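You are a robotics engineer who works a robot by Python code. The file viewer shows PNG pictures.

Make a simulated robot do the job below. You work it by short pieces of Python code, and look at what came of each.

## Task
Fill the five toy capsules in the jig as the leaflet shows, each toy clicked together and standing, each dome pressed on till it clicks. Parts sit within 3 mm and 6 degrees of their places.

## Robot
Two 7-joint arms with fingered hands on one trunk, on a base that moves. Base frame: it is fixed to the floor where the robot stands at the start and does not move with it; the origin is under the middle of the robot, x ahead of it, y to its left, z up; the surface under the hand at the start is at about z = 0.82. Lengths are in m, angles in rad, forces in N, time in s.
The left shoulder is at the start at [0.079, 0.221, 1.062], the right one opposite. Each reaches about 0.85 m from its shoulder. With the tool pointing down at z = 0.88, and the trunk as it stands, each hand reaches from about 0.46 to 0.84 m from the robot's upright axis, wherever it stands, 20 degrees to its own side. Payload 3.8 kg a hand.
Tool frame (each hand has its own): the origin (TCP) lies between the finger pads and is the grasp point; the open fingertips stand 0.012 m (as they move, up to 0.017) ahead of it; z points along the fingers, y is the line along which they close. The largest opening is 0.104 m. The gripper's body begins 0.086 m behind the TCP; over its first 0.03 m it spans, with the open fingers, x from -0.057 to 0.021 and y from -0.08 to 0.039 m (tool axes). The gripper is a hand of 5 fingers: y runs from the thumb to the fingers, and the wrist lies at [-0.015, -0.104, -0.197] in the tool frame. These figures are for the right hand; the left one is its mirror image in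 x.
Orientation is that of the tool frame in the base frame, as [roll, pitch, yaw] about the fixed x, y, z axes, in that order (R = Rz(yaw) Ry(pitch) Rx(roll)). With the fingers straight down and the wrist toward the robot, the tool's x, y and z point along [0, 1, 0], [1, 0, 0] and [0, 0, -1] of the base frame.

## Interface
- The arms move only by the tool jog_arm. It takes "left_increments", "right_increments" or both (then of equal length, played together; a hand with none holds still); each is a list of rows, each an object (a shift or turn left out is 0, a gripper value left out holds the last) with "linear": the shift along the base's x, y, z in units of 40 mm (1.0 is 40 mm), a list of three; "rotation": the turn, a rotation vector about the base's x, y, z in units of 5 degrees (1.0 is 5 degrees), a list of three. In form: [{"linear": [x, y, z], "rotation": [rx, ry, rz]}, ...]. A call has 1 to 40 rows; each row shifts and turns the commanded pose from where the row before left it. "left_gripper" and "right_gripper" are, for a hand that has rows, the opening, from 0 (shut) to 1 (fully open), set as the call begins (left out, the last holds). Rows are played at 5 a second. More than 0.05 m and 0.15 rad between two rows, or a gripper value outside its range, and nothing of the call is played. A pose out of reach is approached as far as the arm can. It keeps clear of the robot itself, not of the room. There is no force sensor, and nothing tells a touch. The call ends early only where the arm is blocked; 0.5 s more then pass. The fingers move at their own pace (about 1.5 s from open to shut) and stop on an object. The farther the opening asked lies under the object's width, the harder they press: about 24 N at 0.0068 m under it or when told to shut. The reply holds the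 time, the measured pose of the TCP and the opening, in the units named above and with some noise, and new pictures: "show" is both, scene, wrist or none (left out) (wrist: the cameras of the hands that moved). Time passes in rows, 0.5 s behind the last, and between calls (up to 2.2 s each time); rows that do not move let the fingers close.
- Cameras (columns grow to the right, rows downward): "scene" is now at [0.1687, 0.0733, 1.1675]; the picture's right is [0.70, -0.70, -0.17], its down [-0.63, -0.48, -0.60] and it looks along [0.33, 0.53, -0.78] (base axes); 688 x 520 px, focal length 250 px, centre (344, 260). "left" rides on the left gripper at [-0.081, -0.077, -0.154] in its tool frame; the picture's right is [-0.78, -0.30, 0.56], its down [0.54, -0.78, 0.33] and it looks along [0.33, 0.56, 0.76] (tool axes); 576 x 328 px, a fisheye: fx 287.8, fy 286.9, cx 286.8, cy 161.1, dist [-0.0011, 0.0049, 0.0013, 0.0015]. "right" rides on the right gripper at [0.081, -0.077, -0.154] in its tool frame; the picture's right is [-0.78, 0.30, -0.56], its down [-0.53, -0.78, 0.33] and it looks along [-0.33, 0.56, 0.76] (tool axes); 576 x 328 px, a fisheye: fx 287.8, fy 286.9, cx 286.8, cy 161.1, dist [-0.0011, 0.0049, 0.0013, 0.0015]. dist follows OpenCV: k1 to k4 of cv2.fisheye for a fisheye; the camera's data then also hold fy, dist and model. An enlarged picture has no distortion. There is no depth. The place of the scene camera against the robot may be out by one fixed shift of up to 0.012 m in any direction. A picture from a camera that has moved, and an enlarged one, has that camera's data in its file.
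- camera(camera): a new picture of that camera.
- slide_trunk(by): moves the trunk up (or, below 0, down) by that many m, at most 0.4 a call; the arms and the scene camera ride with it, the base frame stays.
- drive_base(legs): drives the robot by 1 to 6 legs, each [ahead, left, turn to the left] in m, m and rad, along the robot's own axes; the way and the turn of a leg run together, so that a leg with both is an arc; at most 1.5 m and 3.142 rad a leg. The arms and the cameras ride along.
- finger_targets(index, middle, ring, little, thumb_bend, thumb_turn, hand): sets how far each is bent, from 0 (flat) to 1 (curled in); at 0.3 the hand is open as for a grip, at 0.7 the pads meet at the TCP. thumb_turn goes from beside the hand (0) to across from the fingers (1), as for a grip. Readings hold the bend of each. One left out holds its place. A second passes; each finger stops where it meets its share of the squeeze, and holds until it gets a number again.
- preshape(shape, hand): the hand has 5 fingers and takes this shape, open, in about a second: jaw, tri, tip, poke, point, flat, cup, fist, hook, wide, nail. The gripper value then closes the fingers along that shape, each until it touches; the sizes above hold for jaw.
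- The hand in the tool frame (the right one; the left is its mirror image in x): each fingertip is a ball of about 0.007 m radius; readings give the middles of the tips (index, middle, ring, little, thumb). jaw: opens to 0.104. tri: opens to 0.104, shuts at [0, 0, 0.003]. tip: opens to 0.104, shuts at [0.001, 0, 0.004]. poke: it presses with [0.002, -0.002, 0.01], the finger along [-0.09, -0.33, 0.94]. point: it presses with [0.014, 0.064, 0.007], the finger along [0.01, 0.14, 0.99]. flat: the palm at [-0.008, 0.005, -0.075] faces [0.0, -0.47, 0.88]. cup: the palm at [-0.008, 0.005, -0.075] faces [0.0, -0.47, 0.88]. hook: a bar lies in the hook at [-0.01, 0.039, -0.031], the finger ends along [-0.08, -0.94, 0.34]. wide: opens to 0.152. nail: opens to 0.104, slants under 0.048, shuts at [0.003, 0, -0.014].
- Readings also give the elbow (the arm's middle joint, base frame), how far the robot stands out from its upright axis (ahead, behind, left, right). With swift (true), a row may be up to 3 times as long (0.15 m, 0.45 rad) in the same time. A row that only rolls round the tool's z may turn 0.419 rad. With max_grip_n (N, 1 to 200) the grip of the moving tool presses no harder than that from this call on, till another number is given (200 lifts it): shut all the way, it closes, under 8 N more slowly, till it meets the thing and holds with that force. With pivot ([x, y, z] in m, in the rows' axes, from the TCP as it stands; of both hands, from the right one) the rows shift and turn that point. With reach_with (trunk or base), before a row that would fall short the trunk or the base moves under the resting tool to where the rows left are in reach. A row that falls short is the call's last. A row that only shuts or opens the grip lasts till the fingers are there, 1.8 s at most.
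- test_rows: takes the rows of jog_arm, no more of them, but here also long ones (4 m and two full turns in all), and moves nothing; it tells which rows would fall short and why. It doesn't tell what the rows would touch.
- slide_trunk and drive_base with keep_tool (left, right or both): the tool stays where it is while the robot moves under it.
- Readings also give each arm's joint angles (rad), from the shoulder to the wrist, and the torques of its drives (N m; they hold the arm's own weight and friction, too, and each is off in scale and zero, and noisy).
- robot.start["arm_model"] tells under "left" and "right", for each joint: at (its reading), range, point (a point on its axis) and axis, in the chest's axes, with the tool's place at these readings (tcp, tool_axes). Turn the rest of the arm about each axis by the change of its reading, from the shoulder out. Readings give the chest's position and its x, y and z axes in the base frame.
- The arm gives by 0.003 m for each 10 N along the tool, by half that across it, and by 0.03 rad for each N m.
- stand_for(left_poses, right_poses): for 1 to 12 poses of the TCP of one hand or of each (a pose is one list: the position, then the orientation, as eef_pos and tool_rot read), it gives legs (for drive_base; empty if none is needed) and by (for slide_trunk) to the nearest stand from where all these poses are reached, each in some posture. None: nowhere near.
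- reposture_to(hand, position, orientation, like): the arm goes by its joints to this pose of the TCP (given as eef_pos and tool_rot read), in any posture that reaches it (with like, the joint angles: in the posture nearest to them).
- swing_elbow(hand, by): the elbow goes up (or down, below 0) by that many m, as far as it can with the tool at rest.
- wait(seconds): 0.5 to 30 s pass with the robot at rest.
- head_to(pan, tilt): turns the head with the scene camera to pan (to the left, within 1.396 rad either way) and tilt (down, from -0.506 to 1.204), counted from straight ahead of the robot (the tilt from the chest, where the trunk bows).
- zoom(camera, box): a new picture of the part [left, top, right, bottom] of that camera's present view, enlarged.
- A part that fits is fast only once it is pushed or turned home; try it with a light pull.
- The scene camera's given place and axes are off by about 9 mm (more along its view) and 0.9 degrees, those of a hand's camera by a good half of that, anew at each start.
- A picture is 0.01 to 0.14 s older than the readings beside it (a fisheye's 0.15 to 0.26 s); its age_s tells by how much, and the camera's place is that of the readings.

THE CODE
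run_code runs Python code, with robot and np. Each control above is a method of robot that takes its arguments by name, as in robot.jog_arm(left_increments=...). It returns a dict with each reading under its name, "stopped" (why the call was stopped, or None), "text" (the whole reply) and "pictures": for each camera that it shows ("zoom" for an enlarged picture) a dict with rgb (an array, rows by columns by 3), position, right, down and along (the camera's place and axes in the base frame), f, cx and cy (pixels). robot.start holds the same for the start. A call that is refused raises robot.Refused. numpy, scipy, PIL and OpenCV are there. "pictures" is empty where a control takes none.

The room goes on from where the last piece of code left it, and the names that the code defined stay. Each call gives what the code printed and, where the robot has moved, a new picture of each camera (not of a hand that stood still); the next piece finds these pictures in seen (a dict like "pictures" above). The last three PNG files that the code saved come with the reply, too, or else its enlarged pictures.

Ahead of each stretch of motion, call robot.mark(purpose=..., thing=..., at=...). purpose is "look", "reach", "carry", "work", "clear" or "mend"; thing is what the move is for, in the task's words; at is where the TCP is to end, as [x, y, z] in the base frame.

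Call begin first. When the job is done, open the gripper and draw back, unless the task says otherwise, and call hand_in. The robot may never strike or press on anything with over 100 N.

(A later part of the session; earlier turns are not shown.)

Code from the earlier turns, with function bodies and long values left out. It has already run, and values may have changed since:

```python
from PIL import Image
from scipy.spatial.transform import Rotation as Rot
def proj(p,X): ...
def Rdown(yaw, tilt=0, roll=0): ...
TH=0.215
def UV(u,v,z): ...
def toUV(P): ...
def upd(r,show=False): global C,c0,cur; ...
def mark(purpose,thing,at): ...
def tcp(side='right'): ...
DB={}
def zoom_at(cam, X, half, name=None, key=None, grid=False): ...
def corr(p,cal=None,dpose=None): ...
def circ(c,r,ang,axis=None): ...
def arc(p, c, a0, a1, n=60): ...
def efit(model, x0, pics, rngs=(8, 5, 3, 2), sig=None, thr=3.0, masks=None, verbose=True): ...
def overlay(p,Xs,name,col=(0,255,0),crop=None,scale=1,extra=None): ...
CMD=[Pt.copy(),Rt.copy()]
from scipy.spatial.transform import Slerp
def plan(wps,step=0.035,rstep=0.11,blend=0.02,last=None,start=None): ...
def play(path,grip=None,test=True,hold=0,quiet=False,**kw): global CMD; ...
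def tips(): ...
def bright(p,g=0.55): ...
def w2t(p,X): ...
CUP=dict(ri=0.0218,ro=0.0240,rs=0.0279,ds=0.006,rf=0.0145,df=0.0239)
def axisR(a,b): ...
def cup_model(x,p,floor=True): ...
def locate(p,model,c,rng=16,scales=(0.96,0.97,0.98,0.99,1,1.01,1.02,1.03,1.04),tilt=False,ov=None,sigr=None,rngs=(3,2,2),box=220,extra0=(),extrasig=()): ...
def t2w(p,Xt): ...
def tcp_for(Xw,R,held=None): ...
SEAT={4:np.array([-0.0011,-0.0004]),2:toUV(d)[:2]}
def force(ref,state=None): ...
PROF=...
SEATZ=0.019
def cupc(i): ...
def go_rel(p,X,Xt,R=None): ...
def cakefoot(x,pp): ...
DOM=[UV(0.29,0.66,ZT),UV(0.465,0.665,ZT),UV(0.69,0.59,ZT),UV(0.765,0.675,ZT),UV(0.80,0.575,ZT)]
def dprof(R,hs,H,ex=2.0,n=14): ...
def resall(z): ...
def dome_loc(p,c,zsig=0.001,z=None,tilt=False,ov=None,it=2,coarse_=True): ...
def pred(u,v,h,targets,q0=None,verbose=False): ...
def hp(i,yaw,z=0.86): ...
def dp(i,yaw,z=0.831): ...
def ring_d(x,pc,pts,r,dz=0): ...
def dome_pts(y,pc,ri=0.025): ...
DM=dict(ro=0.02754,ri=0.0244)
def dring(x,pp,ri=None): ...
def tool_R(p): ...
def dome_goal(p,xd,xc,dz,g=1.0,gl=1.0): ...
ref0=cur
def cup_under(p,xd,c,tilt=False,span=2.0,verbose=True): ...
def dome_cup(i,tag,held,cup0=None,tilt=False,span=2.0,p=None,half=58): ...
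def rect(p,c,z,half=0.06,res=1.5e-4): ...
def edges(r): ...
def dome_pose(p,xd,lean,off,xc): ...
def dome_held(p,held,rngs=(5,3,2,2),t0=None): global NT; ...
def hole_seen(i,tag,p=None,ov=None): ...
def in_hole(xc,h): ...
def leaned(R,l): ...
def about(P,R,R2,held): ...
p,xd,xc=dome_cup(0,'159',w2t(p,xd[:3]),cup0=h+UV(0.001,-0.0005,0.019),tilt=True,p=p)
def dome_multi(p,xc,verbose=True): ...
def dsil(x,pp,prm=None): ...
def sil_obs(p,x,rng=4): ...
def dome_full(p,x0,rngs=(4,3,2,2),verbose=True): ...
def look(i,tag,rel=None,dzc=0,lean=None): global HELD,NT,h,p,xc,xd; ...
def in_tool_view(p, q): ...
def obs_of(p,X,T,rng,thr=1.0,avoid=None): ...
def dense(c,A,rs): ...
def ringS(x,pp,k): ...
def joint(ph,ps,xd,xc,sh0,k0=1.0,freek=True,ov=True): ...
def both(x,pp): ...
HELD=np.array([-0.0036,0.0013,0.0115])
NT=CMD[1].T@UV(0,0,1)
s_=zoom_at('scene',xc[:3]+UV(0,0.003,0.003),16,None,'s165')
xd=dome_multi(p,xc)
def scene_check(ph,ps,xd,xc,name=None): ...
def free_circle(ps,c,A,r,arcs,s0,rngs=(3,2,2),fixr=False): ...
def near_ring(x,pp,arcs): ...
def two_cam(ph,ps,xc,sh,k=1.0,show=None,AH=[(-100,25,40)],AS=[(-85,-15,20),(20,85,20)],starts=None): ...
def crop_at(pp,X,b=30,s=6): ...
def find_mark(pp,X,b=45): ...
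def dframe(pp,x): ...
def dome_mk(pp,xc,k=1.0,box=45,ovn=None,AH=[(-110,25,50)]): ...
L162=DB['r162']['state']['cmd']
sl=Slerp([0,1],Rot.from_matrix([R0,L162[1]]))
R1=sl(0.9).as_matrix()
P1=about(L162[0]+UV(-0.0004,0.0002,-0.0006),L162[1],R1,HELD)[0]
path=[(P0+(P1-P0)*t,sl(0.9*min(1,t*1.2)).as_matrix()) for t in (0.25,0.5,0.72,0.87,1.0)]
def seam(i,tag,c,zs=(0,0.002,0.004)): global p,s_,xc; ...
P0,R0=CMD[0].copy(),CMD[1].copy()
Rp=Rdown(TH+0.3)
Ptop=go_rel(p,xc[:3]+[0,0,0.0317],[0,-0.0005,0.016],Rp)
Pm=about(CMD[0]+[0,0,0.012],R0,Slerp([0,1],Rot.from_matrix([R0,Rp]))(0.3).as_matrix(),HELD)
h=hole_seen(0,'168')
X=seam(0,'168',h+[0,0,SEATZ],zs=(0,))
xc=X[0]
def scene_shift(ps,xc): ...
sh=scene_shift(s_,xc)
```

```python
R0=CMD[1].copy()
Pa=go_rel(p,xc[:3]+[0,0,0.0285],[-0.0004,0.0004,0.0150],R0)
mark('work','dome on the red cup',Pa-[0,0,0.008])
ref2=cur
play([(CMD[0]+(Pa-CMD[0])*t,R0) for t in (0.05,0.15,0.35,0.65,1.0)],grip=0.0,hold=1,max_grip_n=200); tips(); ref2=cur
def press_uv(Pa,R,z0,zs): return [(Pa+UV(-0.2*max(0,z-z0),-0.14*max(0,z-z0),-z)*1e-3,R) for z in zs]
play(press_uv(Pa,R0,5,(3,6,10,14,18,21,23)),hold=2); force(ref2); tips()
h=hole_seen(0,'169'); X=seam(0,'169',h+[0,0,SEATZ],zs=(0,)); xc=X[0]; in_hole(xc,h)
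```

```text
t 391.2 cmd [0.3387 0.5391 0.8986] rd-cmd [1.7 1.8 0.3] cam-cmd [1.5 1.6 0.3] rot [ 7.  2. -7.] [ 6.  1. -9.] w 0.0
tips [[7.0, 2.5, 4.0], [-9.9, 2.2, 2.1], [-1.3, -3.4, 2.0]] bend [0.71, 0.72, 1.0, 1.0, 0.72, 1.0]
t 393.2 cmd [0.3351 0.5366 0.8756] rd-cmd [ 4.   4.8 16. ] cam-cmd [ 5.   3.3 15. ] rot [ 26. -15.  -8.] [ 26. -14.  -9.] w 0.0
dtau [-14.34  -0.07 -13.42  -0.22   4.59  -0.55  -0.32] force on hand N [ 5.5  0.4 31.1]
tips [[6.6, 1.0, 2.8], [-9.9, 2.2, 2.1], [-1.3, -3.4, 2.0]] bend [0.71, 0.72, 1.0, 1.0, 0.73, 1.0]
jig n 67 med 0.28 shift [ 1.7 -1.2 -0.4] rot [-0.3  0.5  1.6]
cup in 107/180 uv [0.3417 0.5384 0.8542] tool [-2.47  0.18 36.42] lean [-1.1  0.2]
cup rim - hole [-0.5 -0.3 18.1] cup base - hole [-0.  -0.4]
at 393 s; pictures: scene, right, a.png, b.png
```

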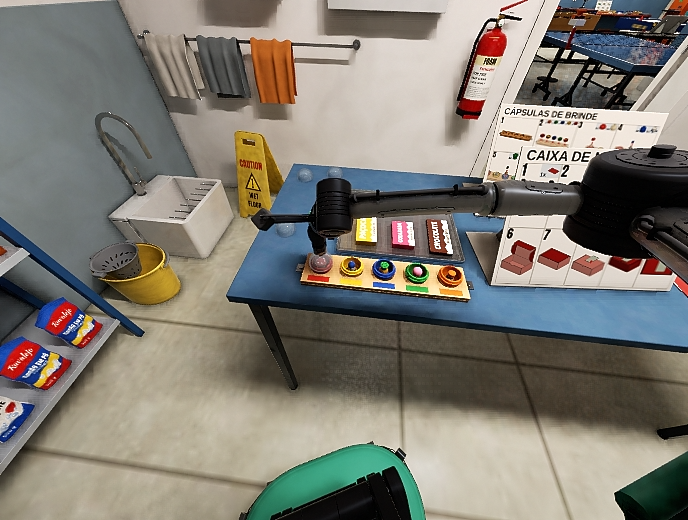

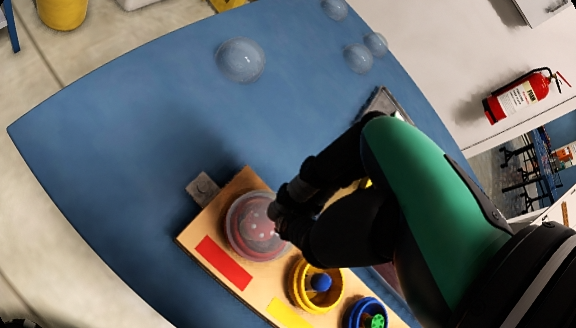

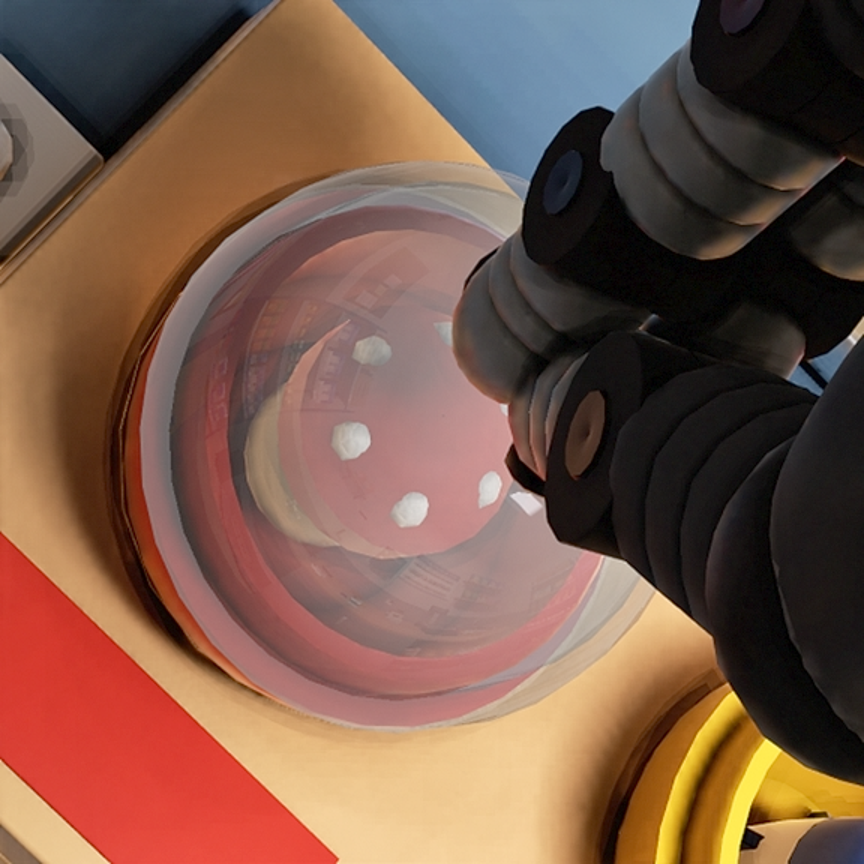

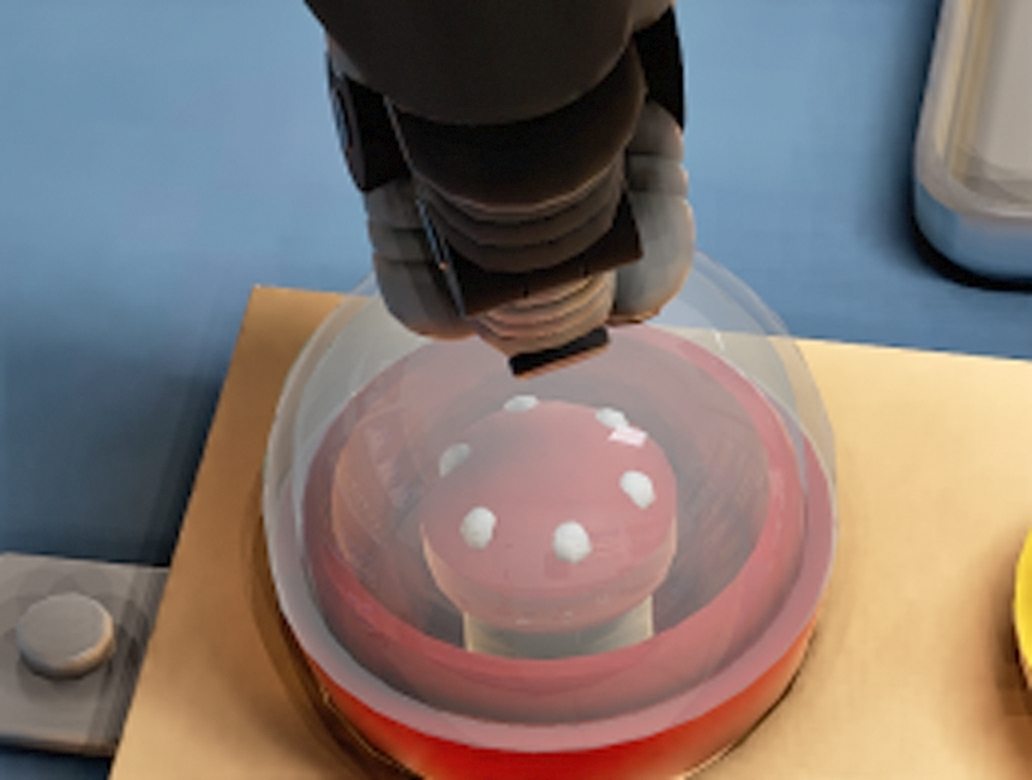

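```python
R0=CMD[1].copy()
mark('work','dome on the red cup (pull test)',Pa-[0,0,0.028])
play(press_uv(Pa,R0,5,(17,10,4,0)),quiet=True)
play([],grip=0.064,hold=3,max_grip_n=200,quiet=True)
p0=DB['r168']; c168=cup_under(p0,np.r_[h+[0,0,0.08],0,0],UV(0.3422,0.54,0.8544),False,span=0.3,verbose=False)
cmd168=p0['state']['cmd']; Pg=cmd168[0]+cmd168[1]@w2t(p0,c168[:3])-R0@np.array([-0.001,-0.0007,0.0122])+UV(-0.0004,-0.0001,0)
play(plan([(np.r_[Pg[:2],Pg[2]+0.018],R0),(Pg,R0)],step=0.012),hold=2); tips()
h=hole_seen(0,'170'); X=seam(0,'170',h+[0,0,SEATZ],zs=(0,)); xc=X[0]; in_hole(xc,h)
```

```text
t 397.5 cmd [0.3391 0.5397 0.8672] rd-cmd [0.3 2.  0.9] cam-cmd [2.4 1.3 1.5] rot [ 7.  1. -8.] [ 6. -1. -9.] w 0.0637
tips [[7.5, 37.9, 3.1], [-9.3, 38.8, 3.6], [-0.2, -39.5, 3.2]] bend [0.45, 0.46, 0.95, 0.96, 0.45, 0.99]
jig n 55 med 0.31 shift [ 2.5 -0.6  0.9] rot [-0.2  0.1  1.3]
cup in 148/180 uv [0.3417 0.5388 0.8566] tool [-2.24 -0.49 12.15] lean [-0.2 -0.2]
cup rim - hole [-1.4 -0.5 19.1] cup base - hole [-1.3 -0.4]
at 398 s; pictures: scene, right, a.png, b.png
```

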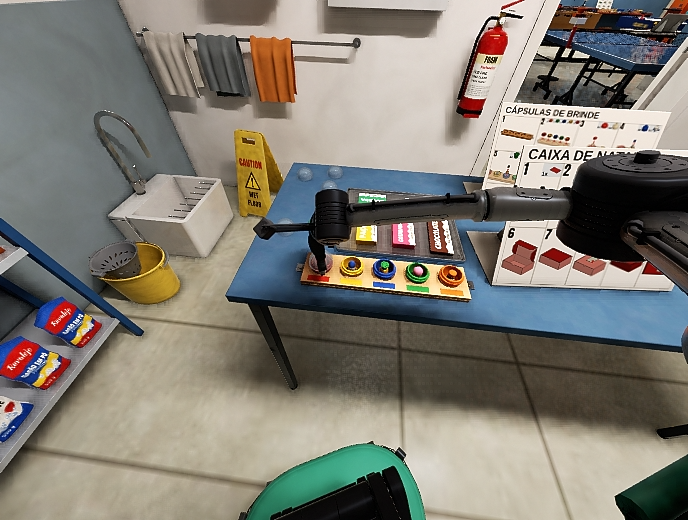

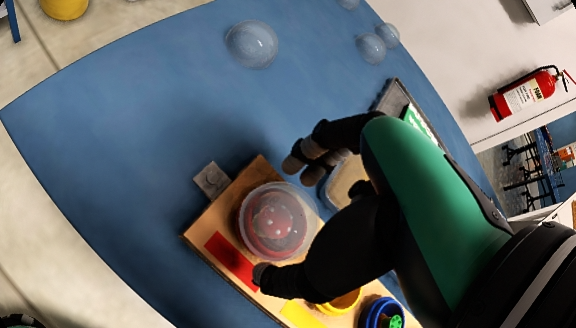

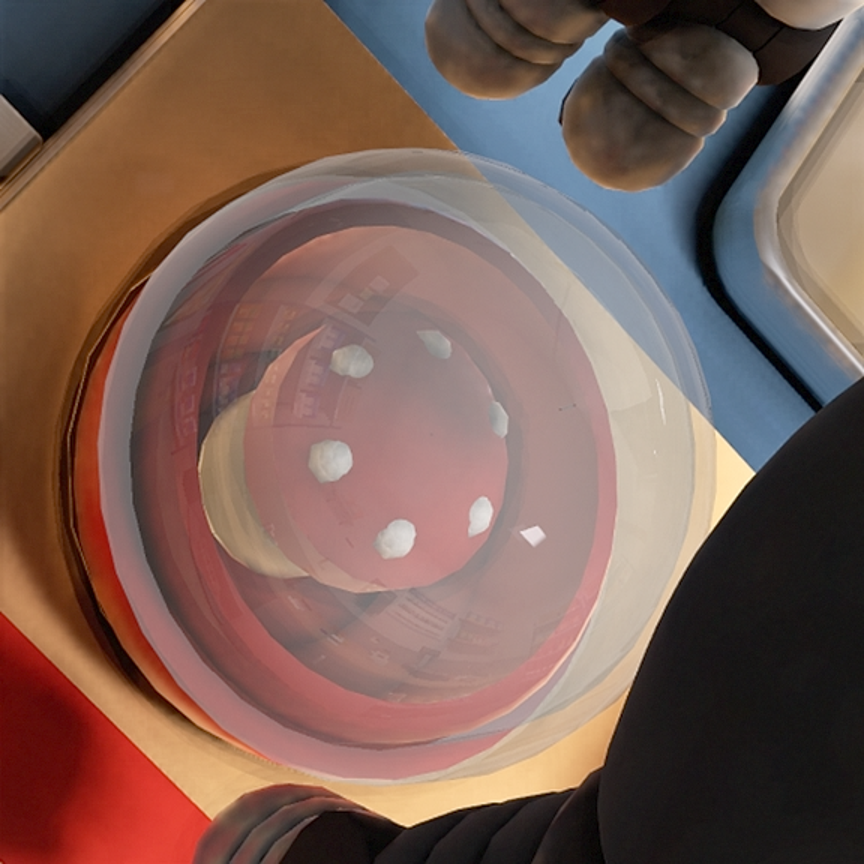

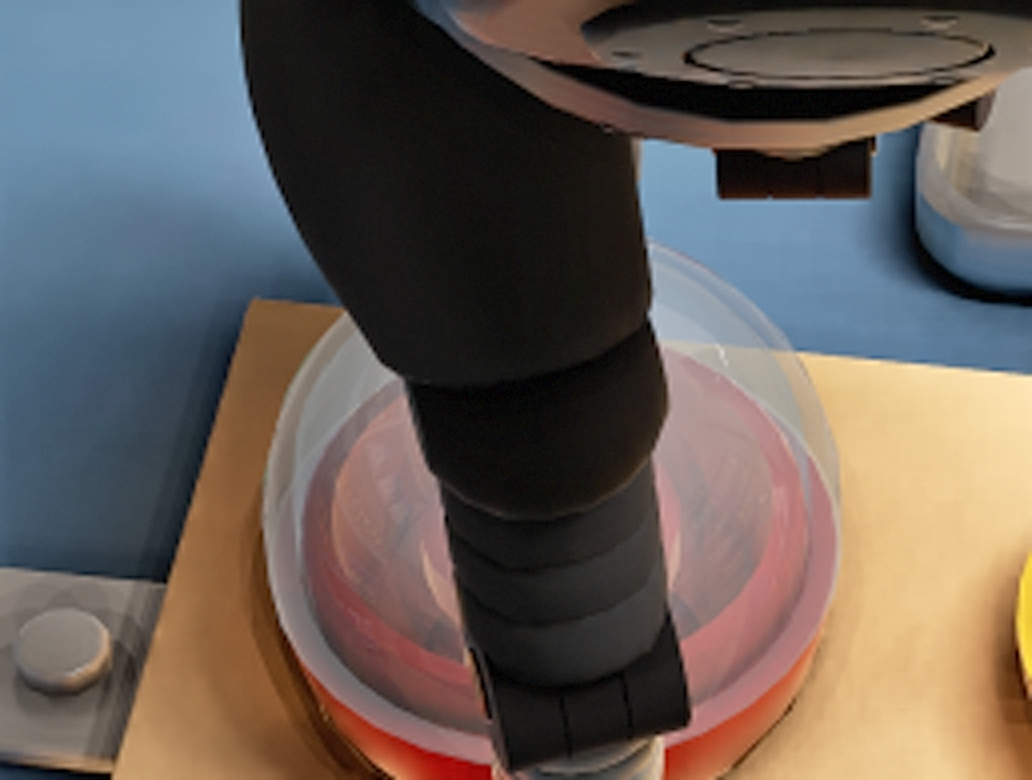

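```python
P0,R0=CMD[0].copy(),CMD[1].copy()
play([],grip=0.040,hold=4,max_grip_n=6); tips()
play([(P0+UV(0.0002*k,0.0,0.0015*k),R0) for k in (1,2,3)],hold=2); tips()
h=hole_seen(0,'171')
for x in seam(0,'171',h+[0,0,SEATZ],zs=(0,0.002,0.004)): in_hole(x,h)
```

```text
t 399.2 cmd [0.3391 0.5397 0.8672] rd-cmd [0.4 1.9 1. ] cam-cmd [2.6 1.4 1.5] rot [  9.   1. -10.] [ 6. -1. -9.] w 0.0467
tips [[8.2, 29.7, 4.7], [-9.0, 30.6, 4.2], [0.0, -32.0, 3.0]] bend [0.53, 0.53, 1.0, 1.0, 0.5, 1.0]
t 400.3 cmd [0.3397 0.5397 0.8717] rd-cmd [ 0.6  2.1 -0.9] cam-cmd [ 2.8  2.1 -1.9] rot [  8.   3. -10.] [  6.   1. -10.] w 0.0467
tips [[8.2, 29.7, 4.7], [-9.0, 30.6, 4.2], [0.0, -32.0, 3.0]] bend [0.53, 0.53, 1.0, 1.0, 0.5, 1.0]
jig n 57 med 0.25 shift [ 2.   0.8 -0.8] rot [-0.4  0.1  1. ]
cup in 64/180 uv [0.3445 0.5386 0.8536] tool [-3.79  0.92 16.27] lean [-2.3 -0.3]
cup in 112/180 uv [0.3422 0.5395 0.8577] tool [-2.28 -0.96 12.17] lean [-0.2  0.3]
cup in 112/180 uv [0.3422 0.5395 0.8577] tool [-2.27 -0.96 12.16] lean [-0.1  0.2]
cup rim - hole [ 1.9 -2.2 17.9] cup base - hole [ 3.  -2.1]
cup rim - hole [-0.3 -1.3 22. ] cup base - hole [-0.2 -1.4]
cup rim - hole [-0.3 -1.3 22. ] cup base - hole [-0.3 -1.4]
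at 400 s; pictures: scene, right, a.png, b.png
```

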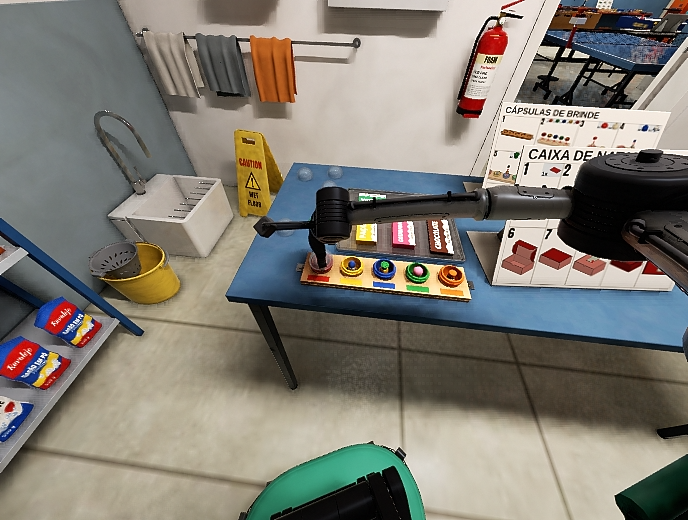

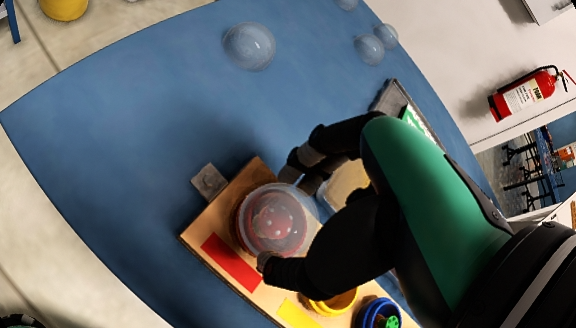

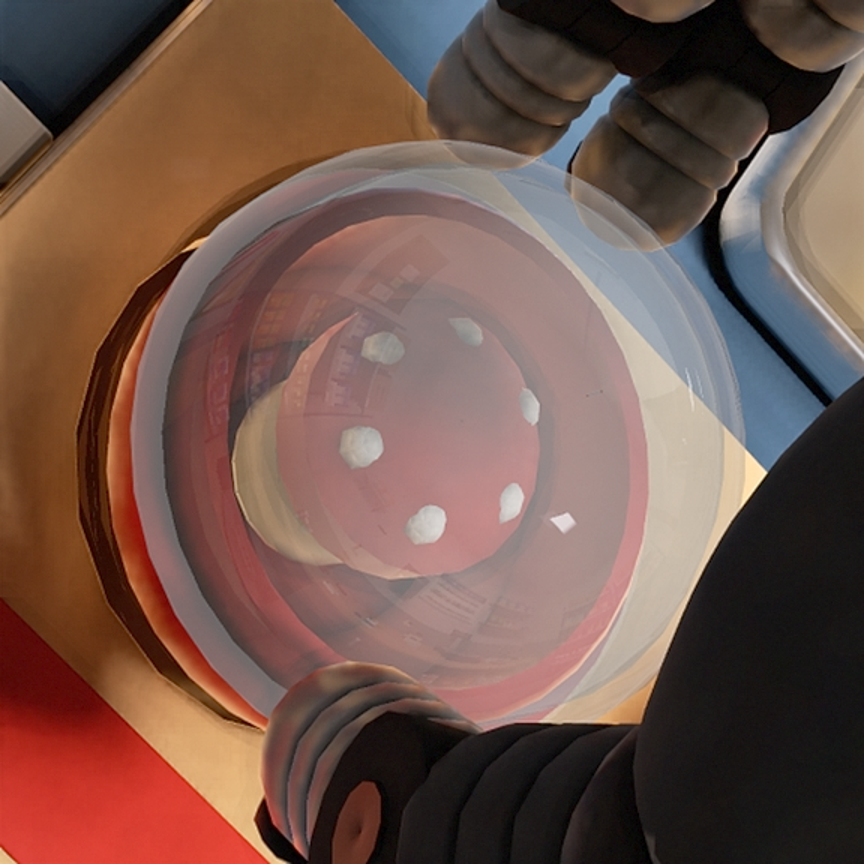

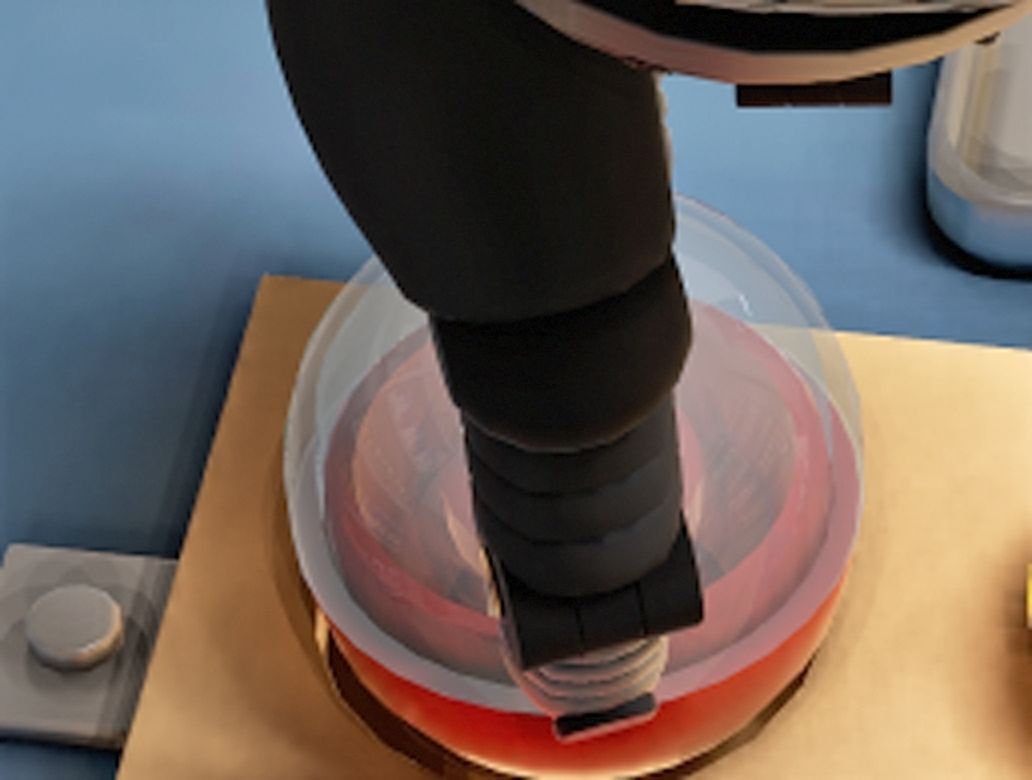

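```python
P0,R0=CMD[0].copy(),CMD[1].copy(); ref3=cur
mark('carry','red capsule back into its hole',P0+UV(0,0.001,-0.0045))
play([(P0+UV(0,0.0011,-0.0015),R0),(P0+UV(-0.0002,0.0011,-0.0033),R0),(P0+UV(-0.0003,0.001,-0.0047),R0)],hold=2); force(ref3)
h=hole_seen(0,'172')
for x in seam(0,'172',h+[0,0,SEATZ],zs=(0,)): in_hole(x,h)
```

```text
t 401.8 cmd [0.3394 0.5407 0.867 ] rd-cmd [1.4 3.6 1.8] cam-cmd [1.2 2.7 0.3] rot [  9.   1. -10.] [ 8.  1. -8.] w 0.045
dtau [-1.62 -0.21 -1.56  0.25  0.68 -0.13 -0.05] force on hand N [1.6 0.6 3. ]
jig n 46 med 0.16 shift [ 0.6  0.4 -0.1] rot [-0.   0.5  3.2]
cup in 121/180 uv [0.3405 0.5411 0.8554] tool [-2.33 -0.79 11.91] lean [-0.2 -0.4]
cup rim - hole [-0.6  0.7 19. ] cup base - hole [-0.5  0.9]
at 402 s; pictures: scene, a.png, b.png
```

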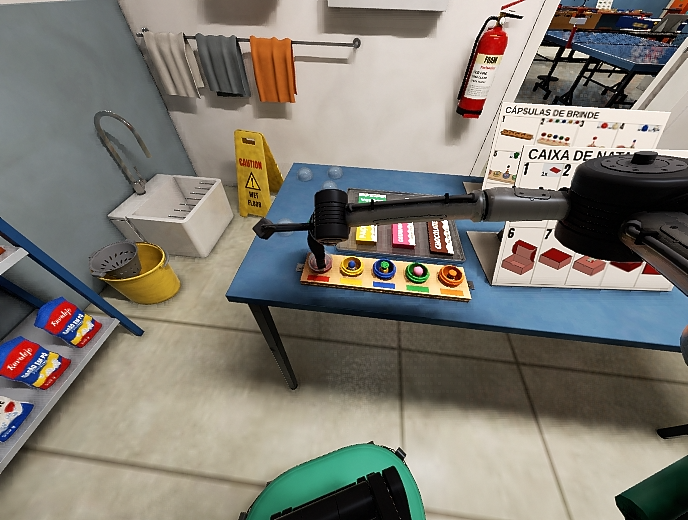

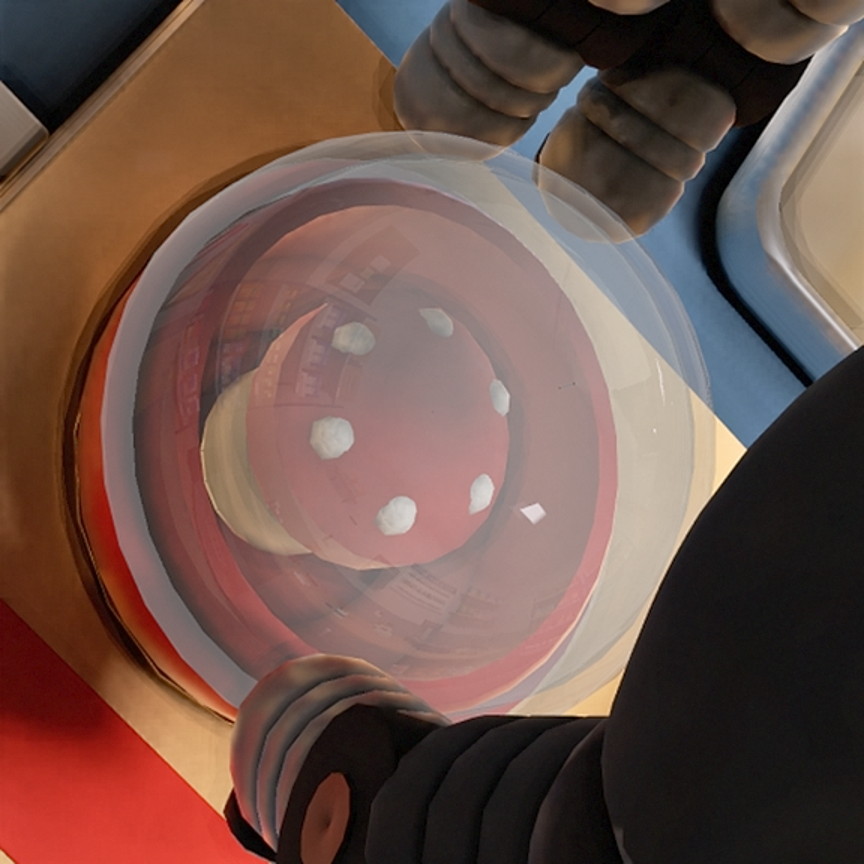

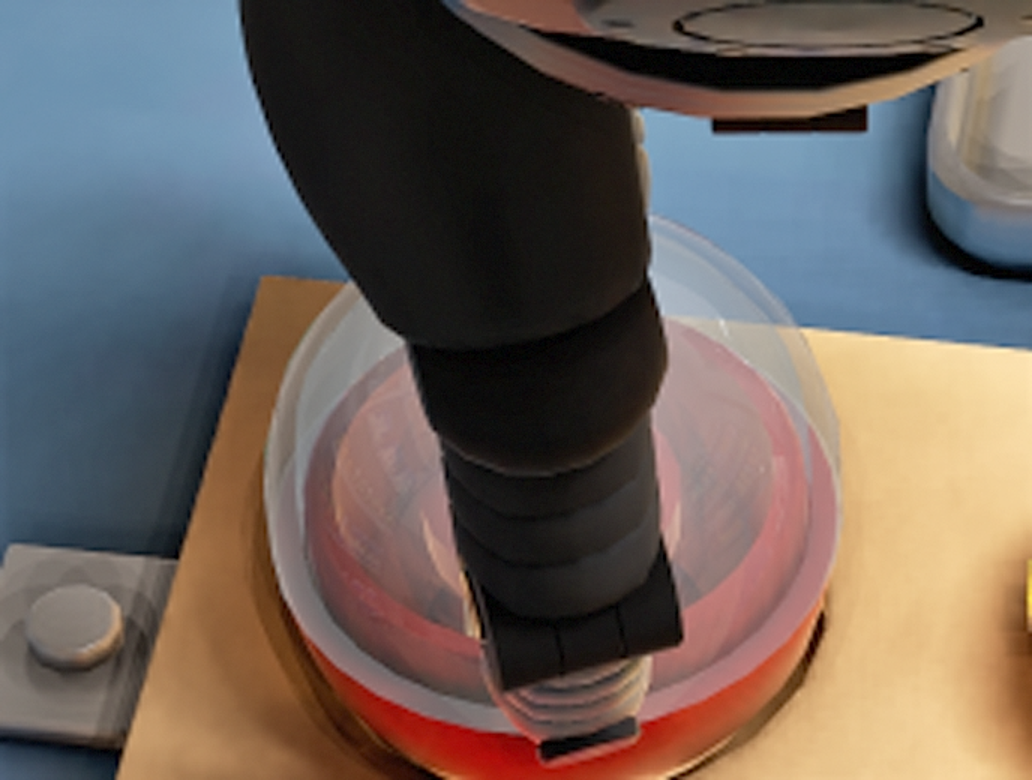

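```python
SEAT[0]=np.array([-0.0005,0.0008])
P0,R0=CMD[0].copy(),CMD[1].copy()
mark('clear','red capsule',P0+[0,0,0.036])
play([(P0+[0,0,0.0005],R0)],grip=0.070,hold=1,max_grip_n=200,quiet=True)
GD=np.array([-0.0012,-0.0012,0.0185])
Rg=Rdown(TH+0.35); Ph=DOM[1]-Rg@GD+UV(-0.001,-0.0015,0); Ph[2]=0.872
mark('reach','dome for the yellow cup',np.r_[Ph[:2],0.839])
path=plan([(P0+[0,0,0.024],R0),(P0+UV(0.008,0.008,0.038),R0),(Ph+UV(-0.025,-0.025,0.02),Rg),(Ph,Rg)],step=0.028)
play(path,hold=2)
PROF['dome']=dprof(28.05,6.35,32.7,1.95)
p=zoom_at('right',DOM[1]+[0,0,0.01],75,None,'r173'); x=dome_loc(p,DOM[1],0.002,ov='z1.png')
```

```text
t 406.0 cmd [0.4739 0.6666 0.872 ] rd-cmd [ 1.7  2.9 -0.6] cam-cmd [ 3.4  2.1 -1.1] rot [  6.  -2. -18.] [  5.  -2. -15.] w 0.0711
dome uv [0.4755 0.6651 0.8192] n 90 in1 88 tool [-3.1 -3.2 51.7]
at 406 s; pictures: scene, right, z1.png
```

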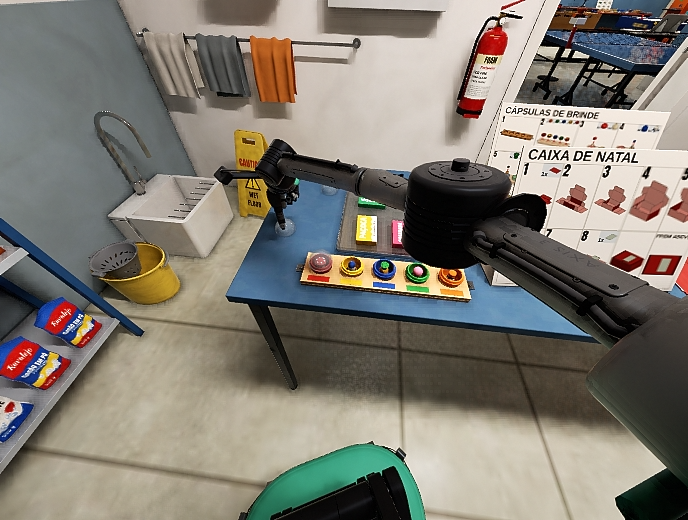

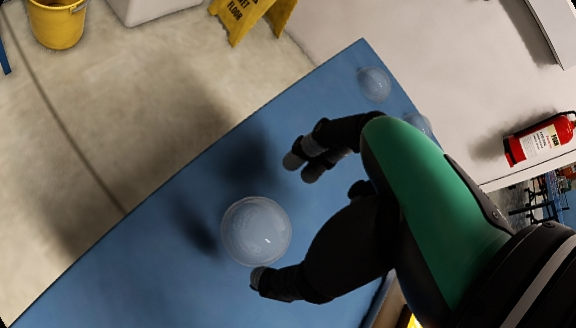

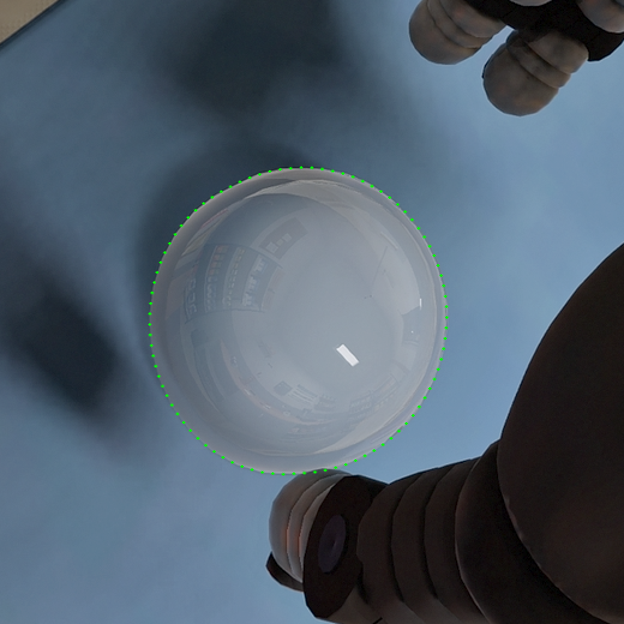

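```python
def take_dome(p,x,tag,zt=0.0181):
    global HELD,NT,xd
    Pg=go_rel(p,x[:3],[-0.0014,-0.0004,zt])
    play(plan([(np.r_[Pg[:2],Pg[2]+0.018],CMD[1]),(Pg,CMD[1])],step=0.012),grip=0.064,hold=2)
    q=zoom_at('right',x[:3]+[0,0,0.01],85,None,'r'+tag); y=dome_loc(q,x[:3],0.002,coarse_=False); return q,y
p,x=take_dome(p,x,'174')
```

```text
t 407.6 cmd [0.4719 0.6641 0.8384] rd-cmd [ 2.   3.3 -0.9] cam-cmd [ 3.2  4.3 -1.8] rot [ 6. -4. -8.] [ 6. -3. -8.] w 0.0646
dome uv [0.4755 0.6677 0.8187] n 90 in1 85 tool [-0.9  0.1 17.9]
at 408 s; pictures: scene, right, 1822_zoom.png
```

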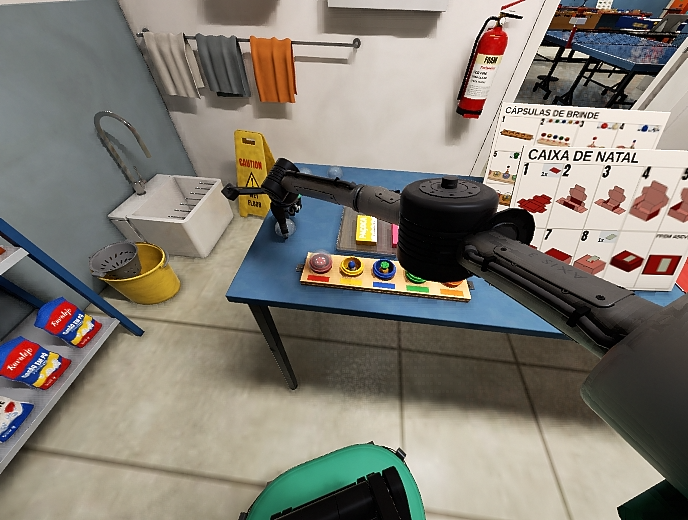

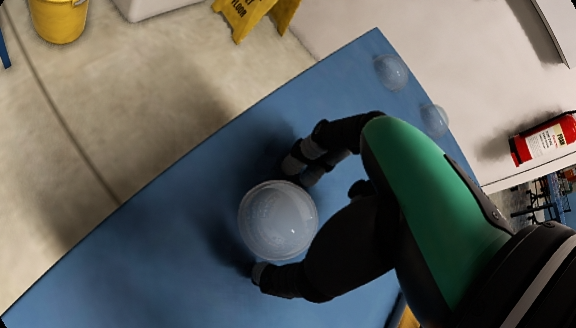

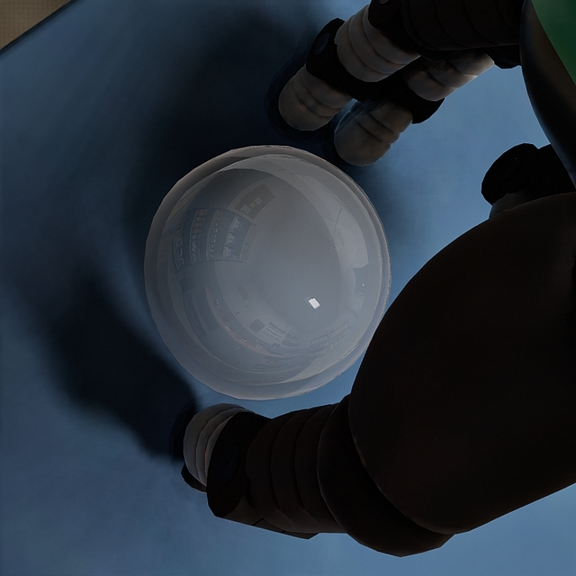

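```python
play([],grip=0.040,hold=4,max_grip_n=7); tips()
cc=cupc(1); Rp=Rdown(TH+0.2); HELD=np.array([-0.0015,0,0.018])
mark('carry','dome to the yellow cup',tcp_for(cc-[0,0,0.006],Rp))
play([(CMD[0]+[0,0,z],CMD[1]) for z in (0.004,0.012)],hold=1); tips()
for key,c_ in (('r168',UV(0.3422,0.54,0.8544)),('r170',UV(0.3417,0.5388,0.8566)),('r172',UV(0.3405,0.5411,0.8554))):
    pp=DB[key]; b=cup_under(pp,np.r_[c_+[0,0,0.05],0,0],c_,True,span=0.3,verbose=False); A=axisR(*b[3:5])
    for dep in (5.3,5.9):
        f=lambda y,q:near_ring(np.r_[b[:3]+UV(y[0],y[1],0)-A[:,2]*dep*1e-3,b[3:5],y[2]],q,[(-100,100,60)] if key!='r172' else [(-100,25,50)])
        best=[]
        for k0 in (1.0,1.01):
            for dv in (0,0.0006):
                y=efit(f,[0,dv,k0],[pp],rngs=(5,3,2,2),thr=1.0,verbose=False); e=np.concatenate([((proj(corr(pp),f(y,corr(pp))[0])-mm)*n).sum(1)[ok] for mm,n,ok in efit.obs]); best.append(((np.abs(e)<0.7).sum(),y))
        n,y=max(best,key=lambda t:t[0]); print(key,dep,n,(y[:2]*1e3).round(2),round(y[2],4))
p=zoom_at('right',t2w(DB['r174'],HELD)+[0,0,0.02],62,None,'r175'); NT=np.array([0,0,-1.]); xd=dome_held(p,HELD,rngs=(8,5,3,2)); overlay(bright(p,0.7),dring(xd,corr(p))[0],'z1.png',scale=1.3)
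```

```text
t 409.3 cmd [0.4719 0.6641 0.8384] rd-cmd [ 1.9  3.6 -0.9] cam-cmd [ 3.   4.5 -1.7] rot [ 5. -2. -9.] [ 6. -3. -8.] w 0.0454
tips [[9.4, 28.5, 3.5], [-9.6, 30.0, 4.7], [1.9, -32.1, 3.0]] bend [0.53, 0.52, 1.0, 1.0, 0.52, 1.0]
t 410.4 cmd [0.4719 0.6641 0.8504] rd-cmd [ 2.6  4.  -1.5] cam-cmd [ 2.7  2.5 -0.8] rot [ 6. -4. -9.] [ 6. -2. -7.] w 0.0454
tips [[9.4, 28.5, 3.5], [-9.6, 30.0, 4.7], [0.9, -31.8, 2.3]] bend [0.53, 0.52, 1.0, 1.0, 0.52, 1.0]
r168 5.3 109 [ 0.19 -0.21] 1.0194
r168 5.9 109 [ 0.46 -0.37] 1.0223
r170 5.3 111 [-0.34  0.22] 1.0137
r170 5.9 111 [-0.02  0.02] 1.0173
r172 5.3 90 [-0.55  0.83] 0.9878
r172 5.9 89 [-0.22  0.62] 0.9917
dome in 212/240 uv [0.4734 0.6655 0.8325] tool [-0.72 -1.54 17.06] lean uv deg [0.6 1.5]
at 410 s; pictures: scene, right, z1.png
```

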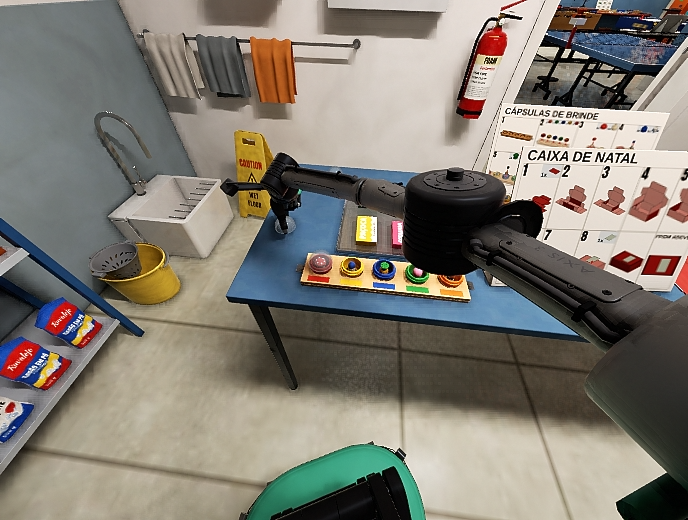

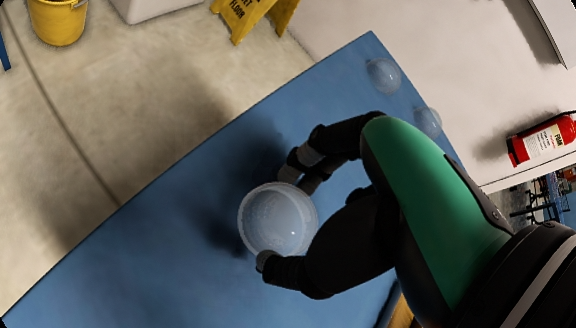

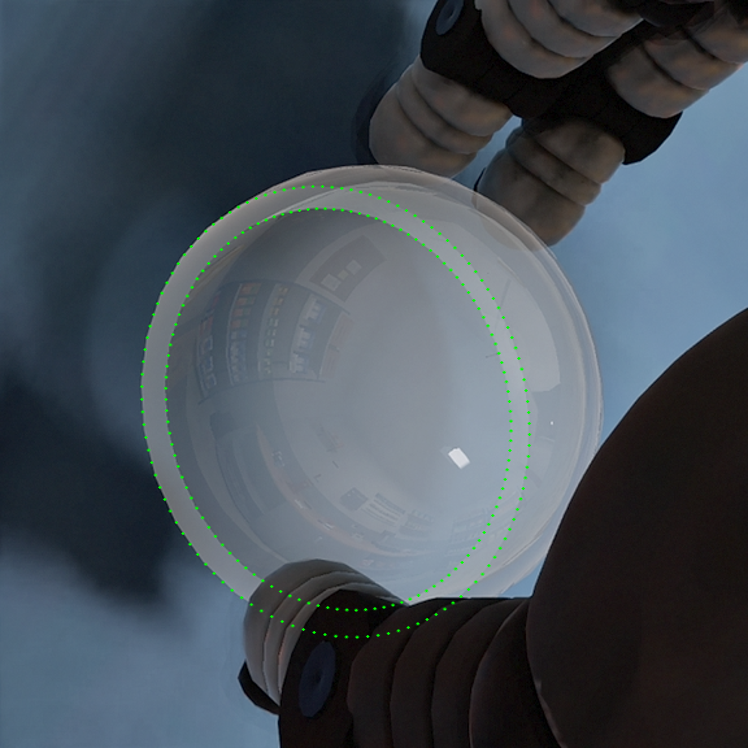

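```python
DM['ro']=0.02773; DM['ri']=0.02473
xd=dome_held(p,w2t(p,xd[:3])+[-0.0005,0.0005,0.001]); HELD=w2t(p,xd[:3])
# half of the measured lean is taken out (it may be a bias of the fit)
n=tool_R(p).T@axisR(*xd[3:5])[:,2]; nw=Rp@n; Rp=Rot.from_rotvec(0.6*np.cross(nw,[0,0,1.])).as_matrix()@Rp
Pt=tcp_for(cc+UV(-0.001,-0.0015,0.021),Rp); P0=CMD[0].copy()
path=plan([(P0+UV(-0.005,-0.02,0.035),CMD[1]),(UV(0.43,0.53,0.902),Rdown(TH+0.27)),(Pt+UV(0.03,0.008,0.005),Rp),(Pt,Rp)],step=0.028)
play(path,hold=2)
def hover_fit(i,tag):
    global p,xd,xc,HELD,h
    p=zoom_at('right',(cupc(i)+tcp()[0]+CMD[1]@HELD)/2,66,None,'r'+tag); pc=corr(p); xd=dome_held(p,HELD); HELD=w2t(p,xd[:3])
    x0=locate(p,lambda x,pp:cup_model(x,pp,False),cupc(i),rng=26,tilt=True,rngs=(5,4,3,2,2),scales=(0.985,1,1.015))
    xc=cup_under(p,xd,x0[:3],True,span=0.3)
    print('dome - cup uv mm',(toUV(xd[:3]-xc[:3])*1e3).round(2)); overlay(bright(p,0.7),dring(xd,pc)[0],'z1.png',scale=1.5,extra=[(cup_model(xc,pc,False)[0],(0,255,255))])
    h=hole_seen(i,tag); in_hole(xc,h)
hover_fit(1,'176')
```

```text
dome in 213/240 uv [0.4741 0.6651 0.8313] tool [-1.28 -1.06 18.24] lean uv deg [0.6 1.5]
t 413.3 cmd [0.339  0.4646 0.8948] rd-cmd [1.7 2.4 0.1] cam-cmd [ 3.   2.2 -1. ] rot [ 8. -3. -9.] [ 8. -3. -9.] w 0.045
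dome in 220/240 uv [0.3416 0.4658 0.8755] tool [-1.26 -0.98 18.26] lean uv deg [0.2 0.2]
score 0.81 in 150/180 uv [0.3418 0.4662 0.8554] tool [-1.3 -1.1 38.3] tilt deg [ 0.1 -0.1]
cup in 128/180 uv [0.3418 0.4662 0.8554] tool [-1.34 -1.09 38.38] lean [-0.1 -0. ]
dome - cup uv mm [-0.22 -0.39 20.11]
jig n 108 med 0.28 shift [1.6 0.  0.4] rot [0.4 8.5 1.2]
cup rim - hole [-0.3  1.2 18.5] cup base - hole [-0.2  1.3]
at 413 s; pictures: scene, right, z1.png
```

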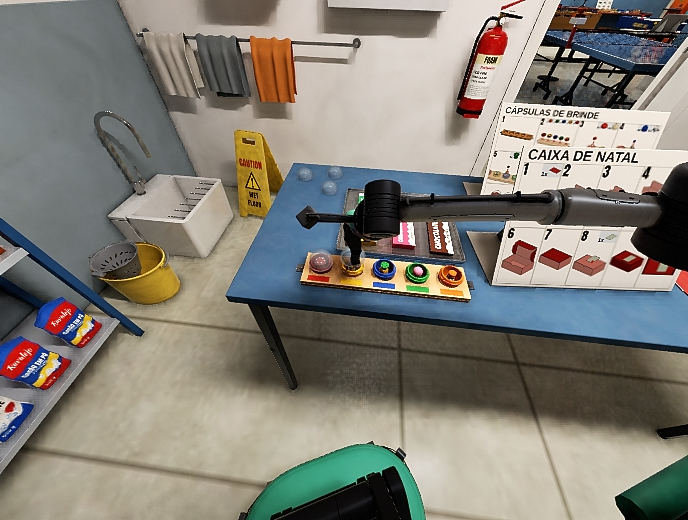

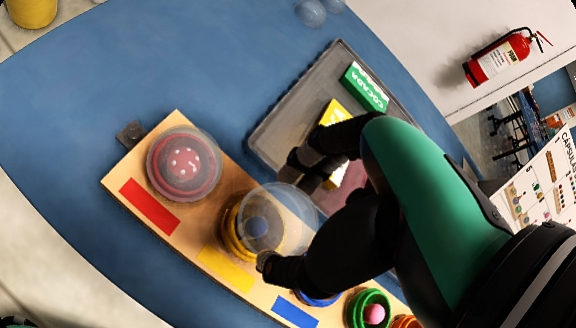

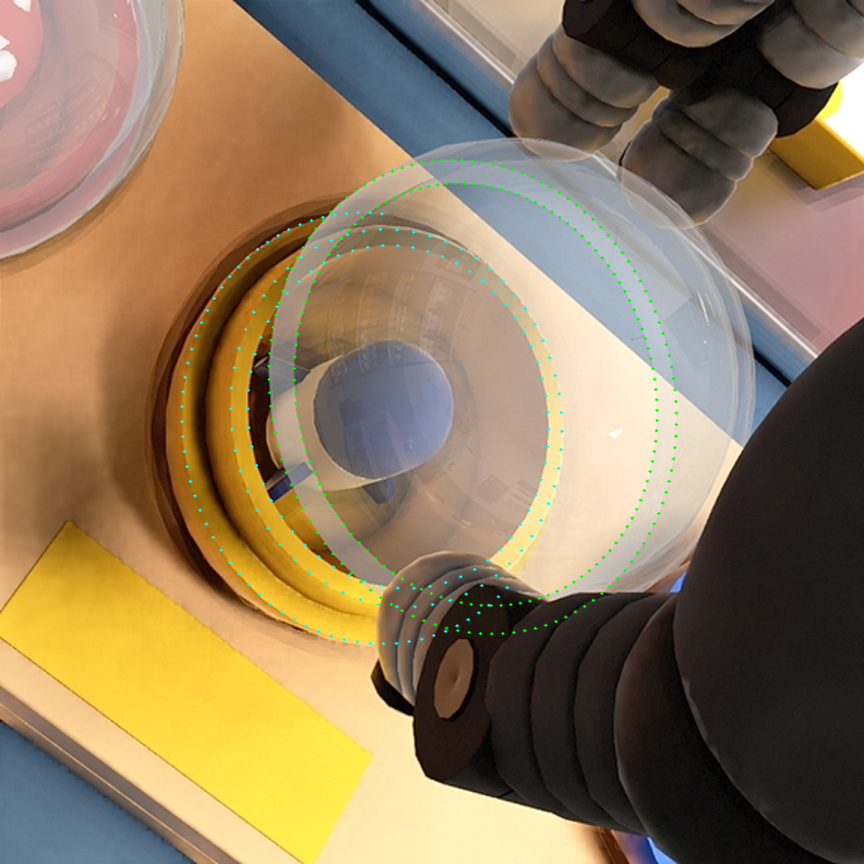

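```python
P1,R1=dome_goal(p,xd,xc,0.0022,g=0.6,gl=0)
play(plan([(P1+[0,0,0.008],R1),(P1,R1)],step=0.008),hold=2)
REL=toUV(xc[:3]-h)[:2]*1e3
look(1,'177')
```

```text
t 414.7 cmd [0.3391 0.4649 0.8769] rd-cmd [0.7 1.  1.3] cam-cmd [1.7 1.  0. ] rot [10. -4. -9.] [ 6. -1. -7.] w 0.0449
jig n 83 med 0.29 shift [ 0.4 -0.3  0.3] rot [0.4 7.8 3.3]
dome in 220/240 uv [0.3405 0.4649 0.8583] tool [-1.31 -0.87 18.5 ] lean uv deg [0.3 0.3]
cup in 128/180 uv [0.3406 0.4659 0.8554] tool [-0.36 -0.6  21.51] lean [ 0.  -0.1]
dome - cup uv mm [-0.11 -1.05  2.99]
cup rim - hole [-0.3  1.3 18.5] cup base - hole [-0.3  1.3]
at 415 s; pictures: scene, right, z1.png
```

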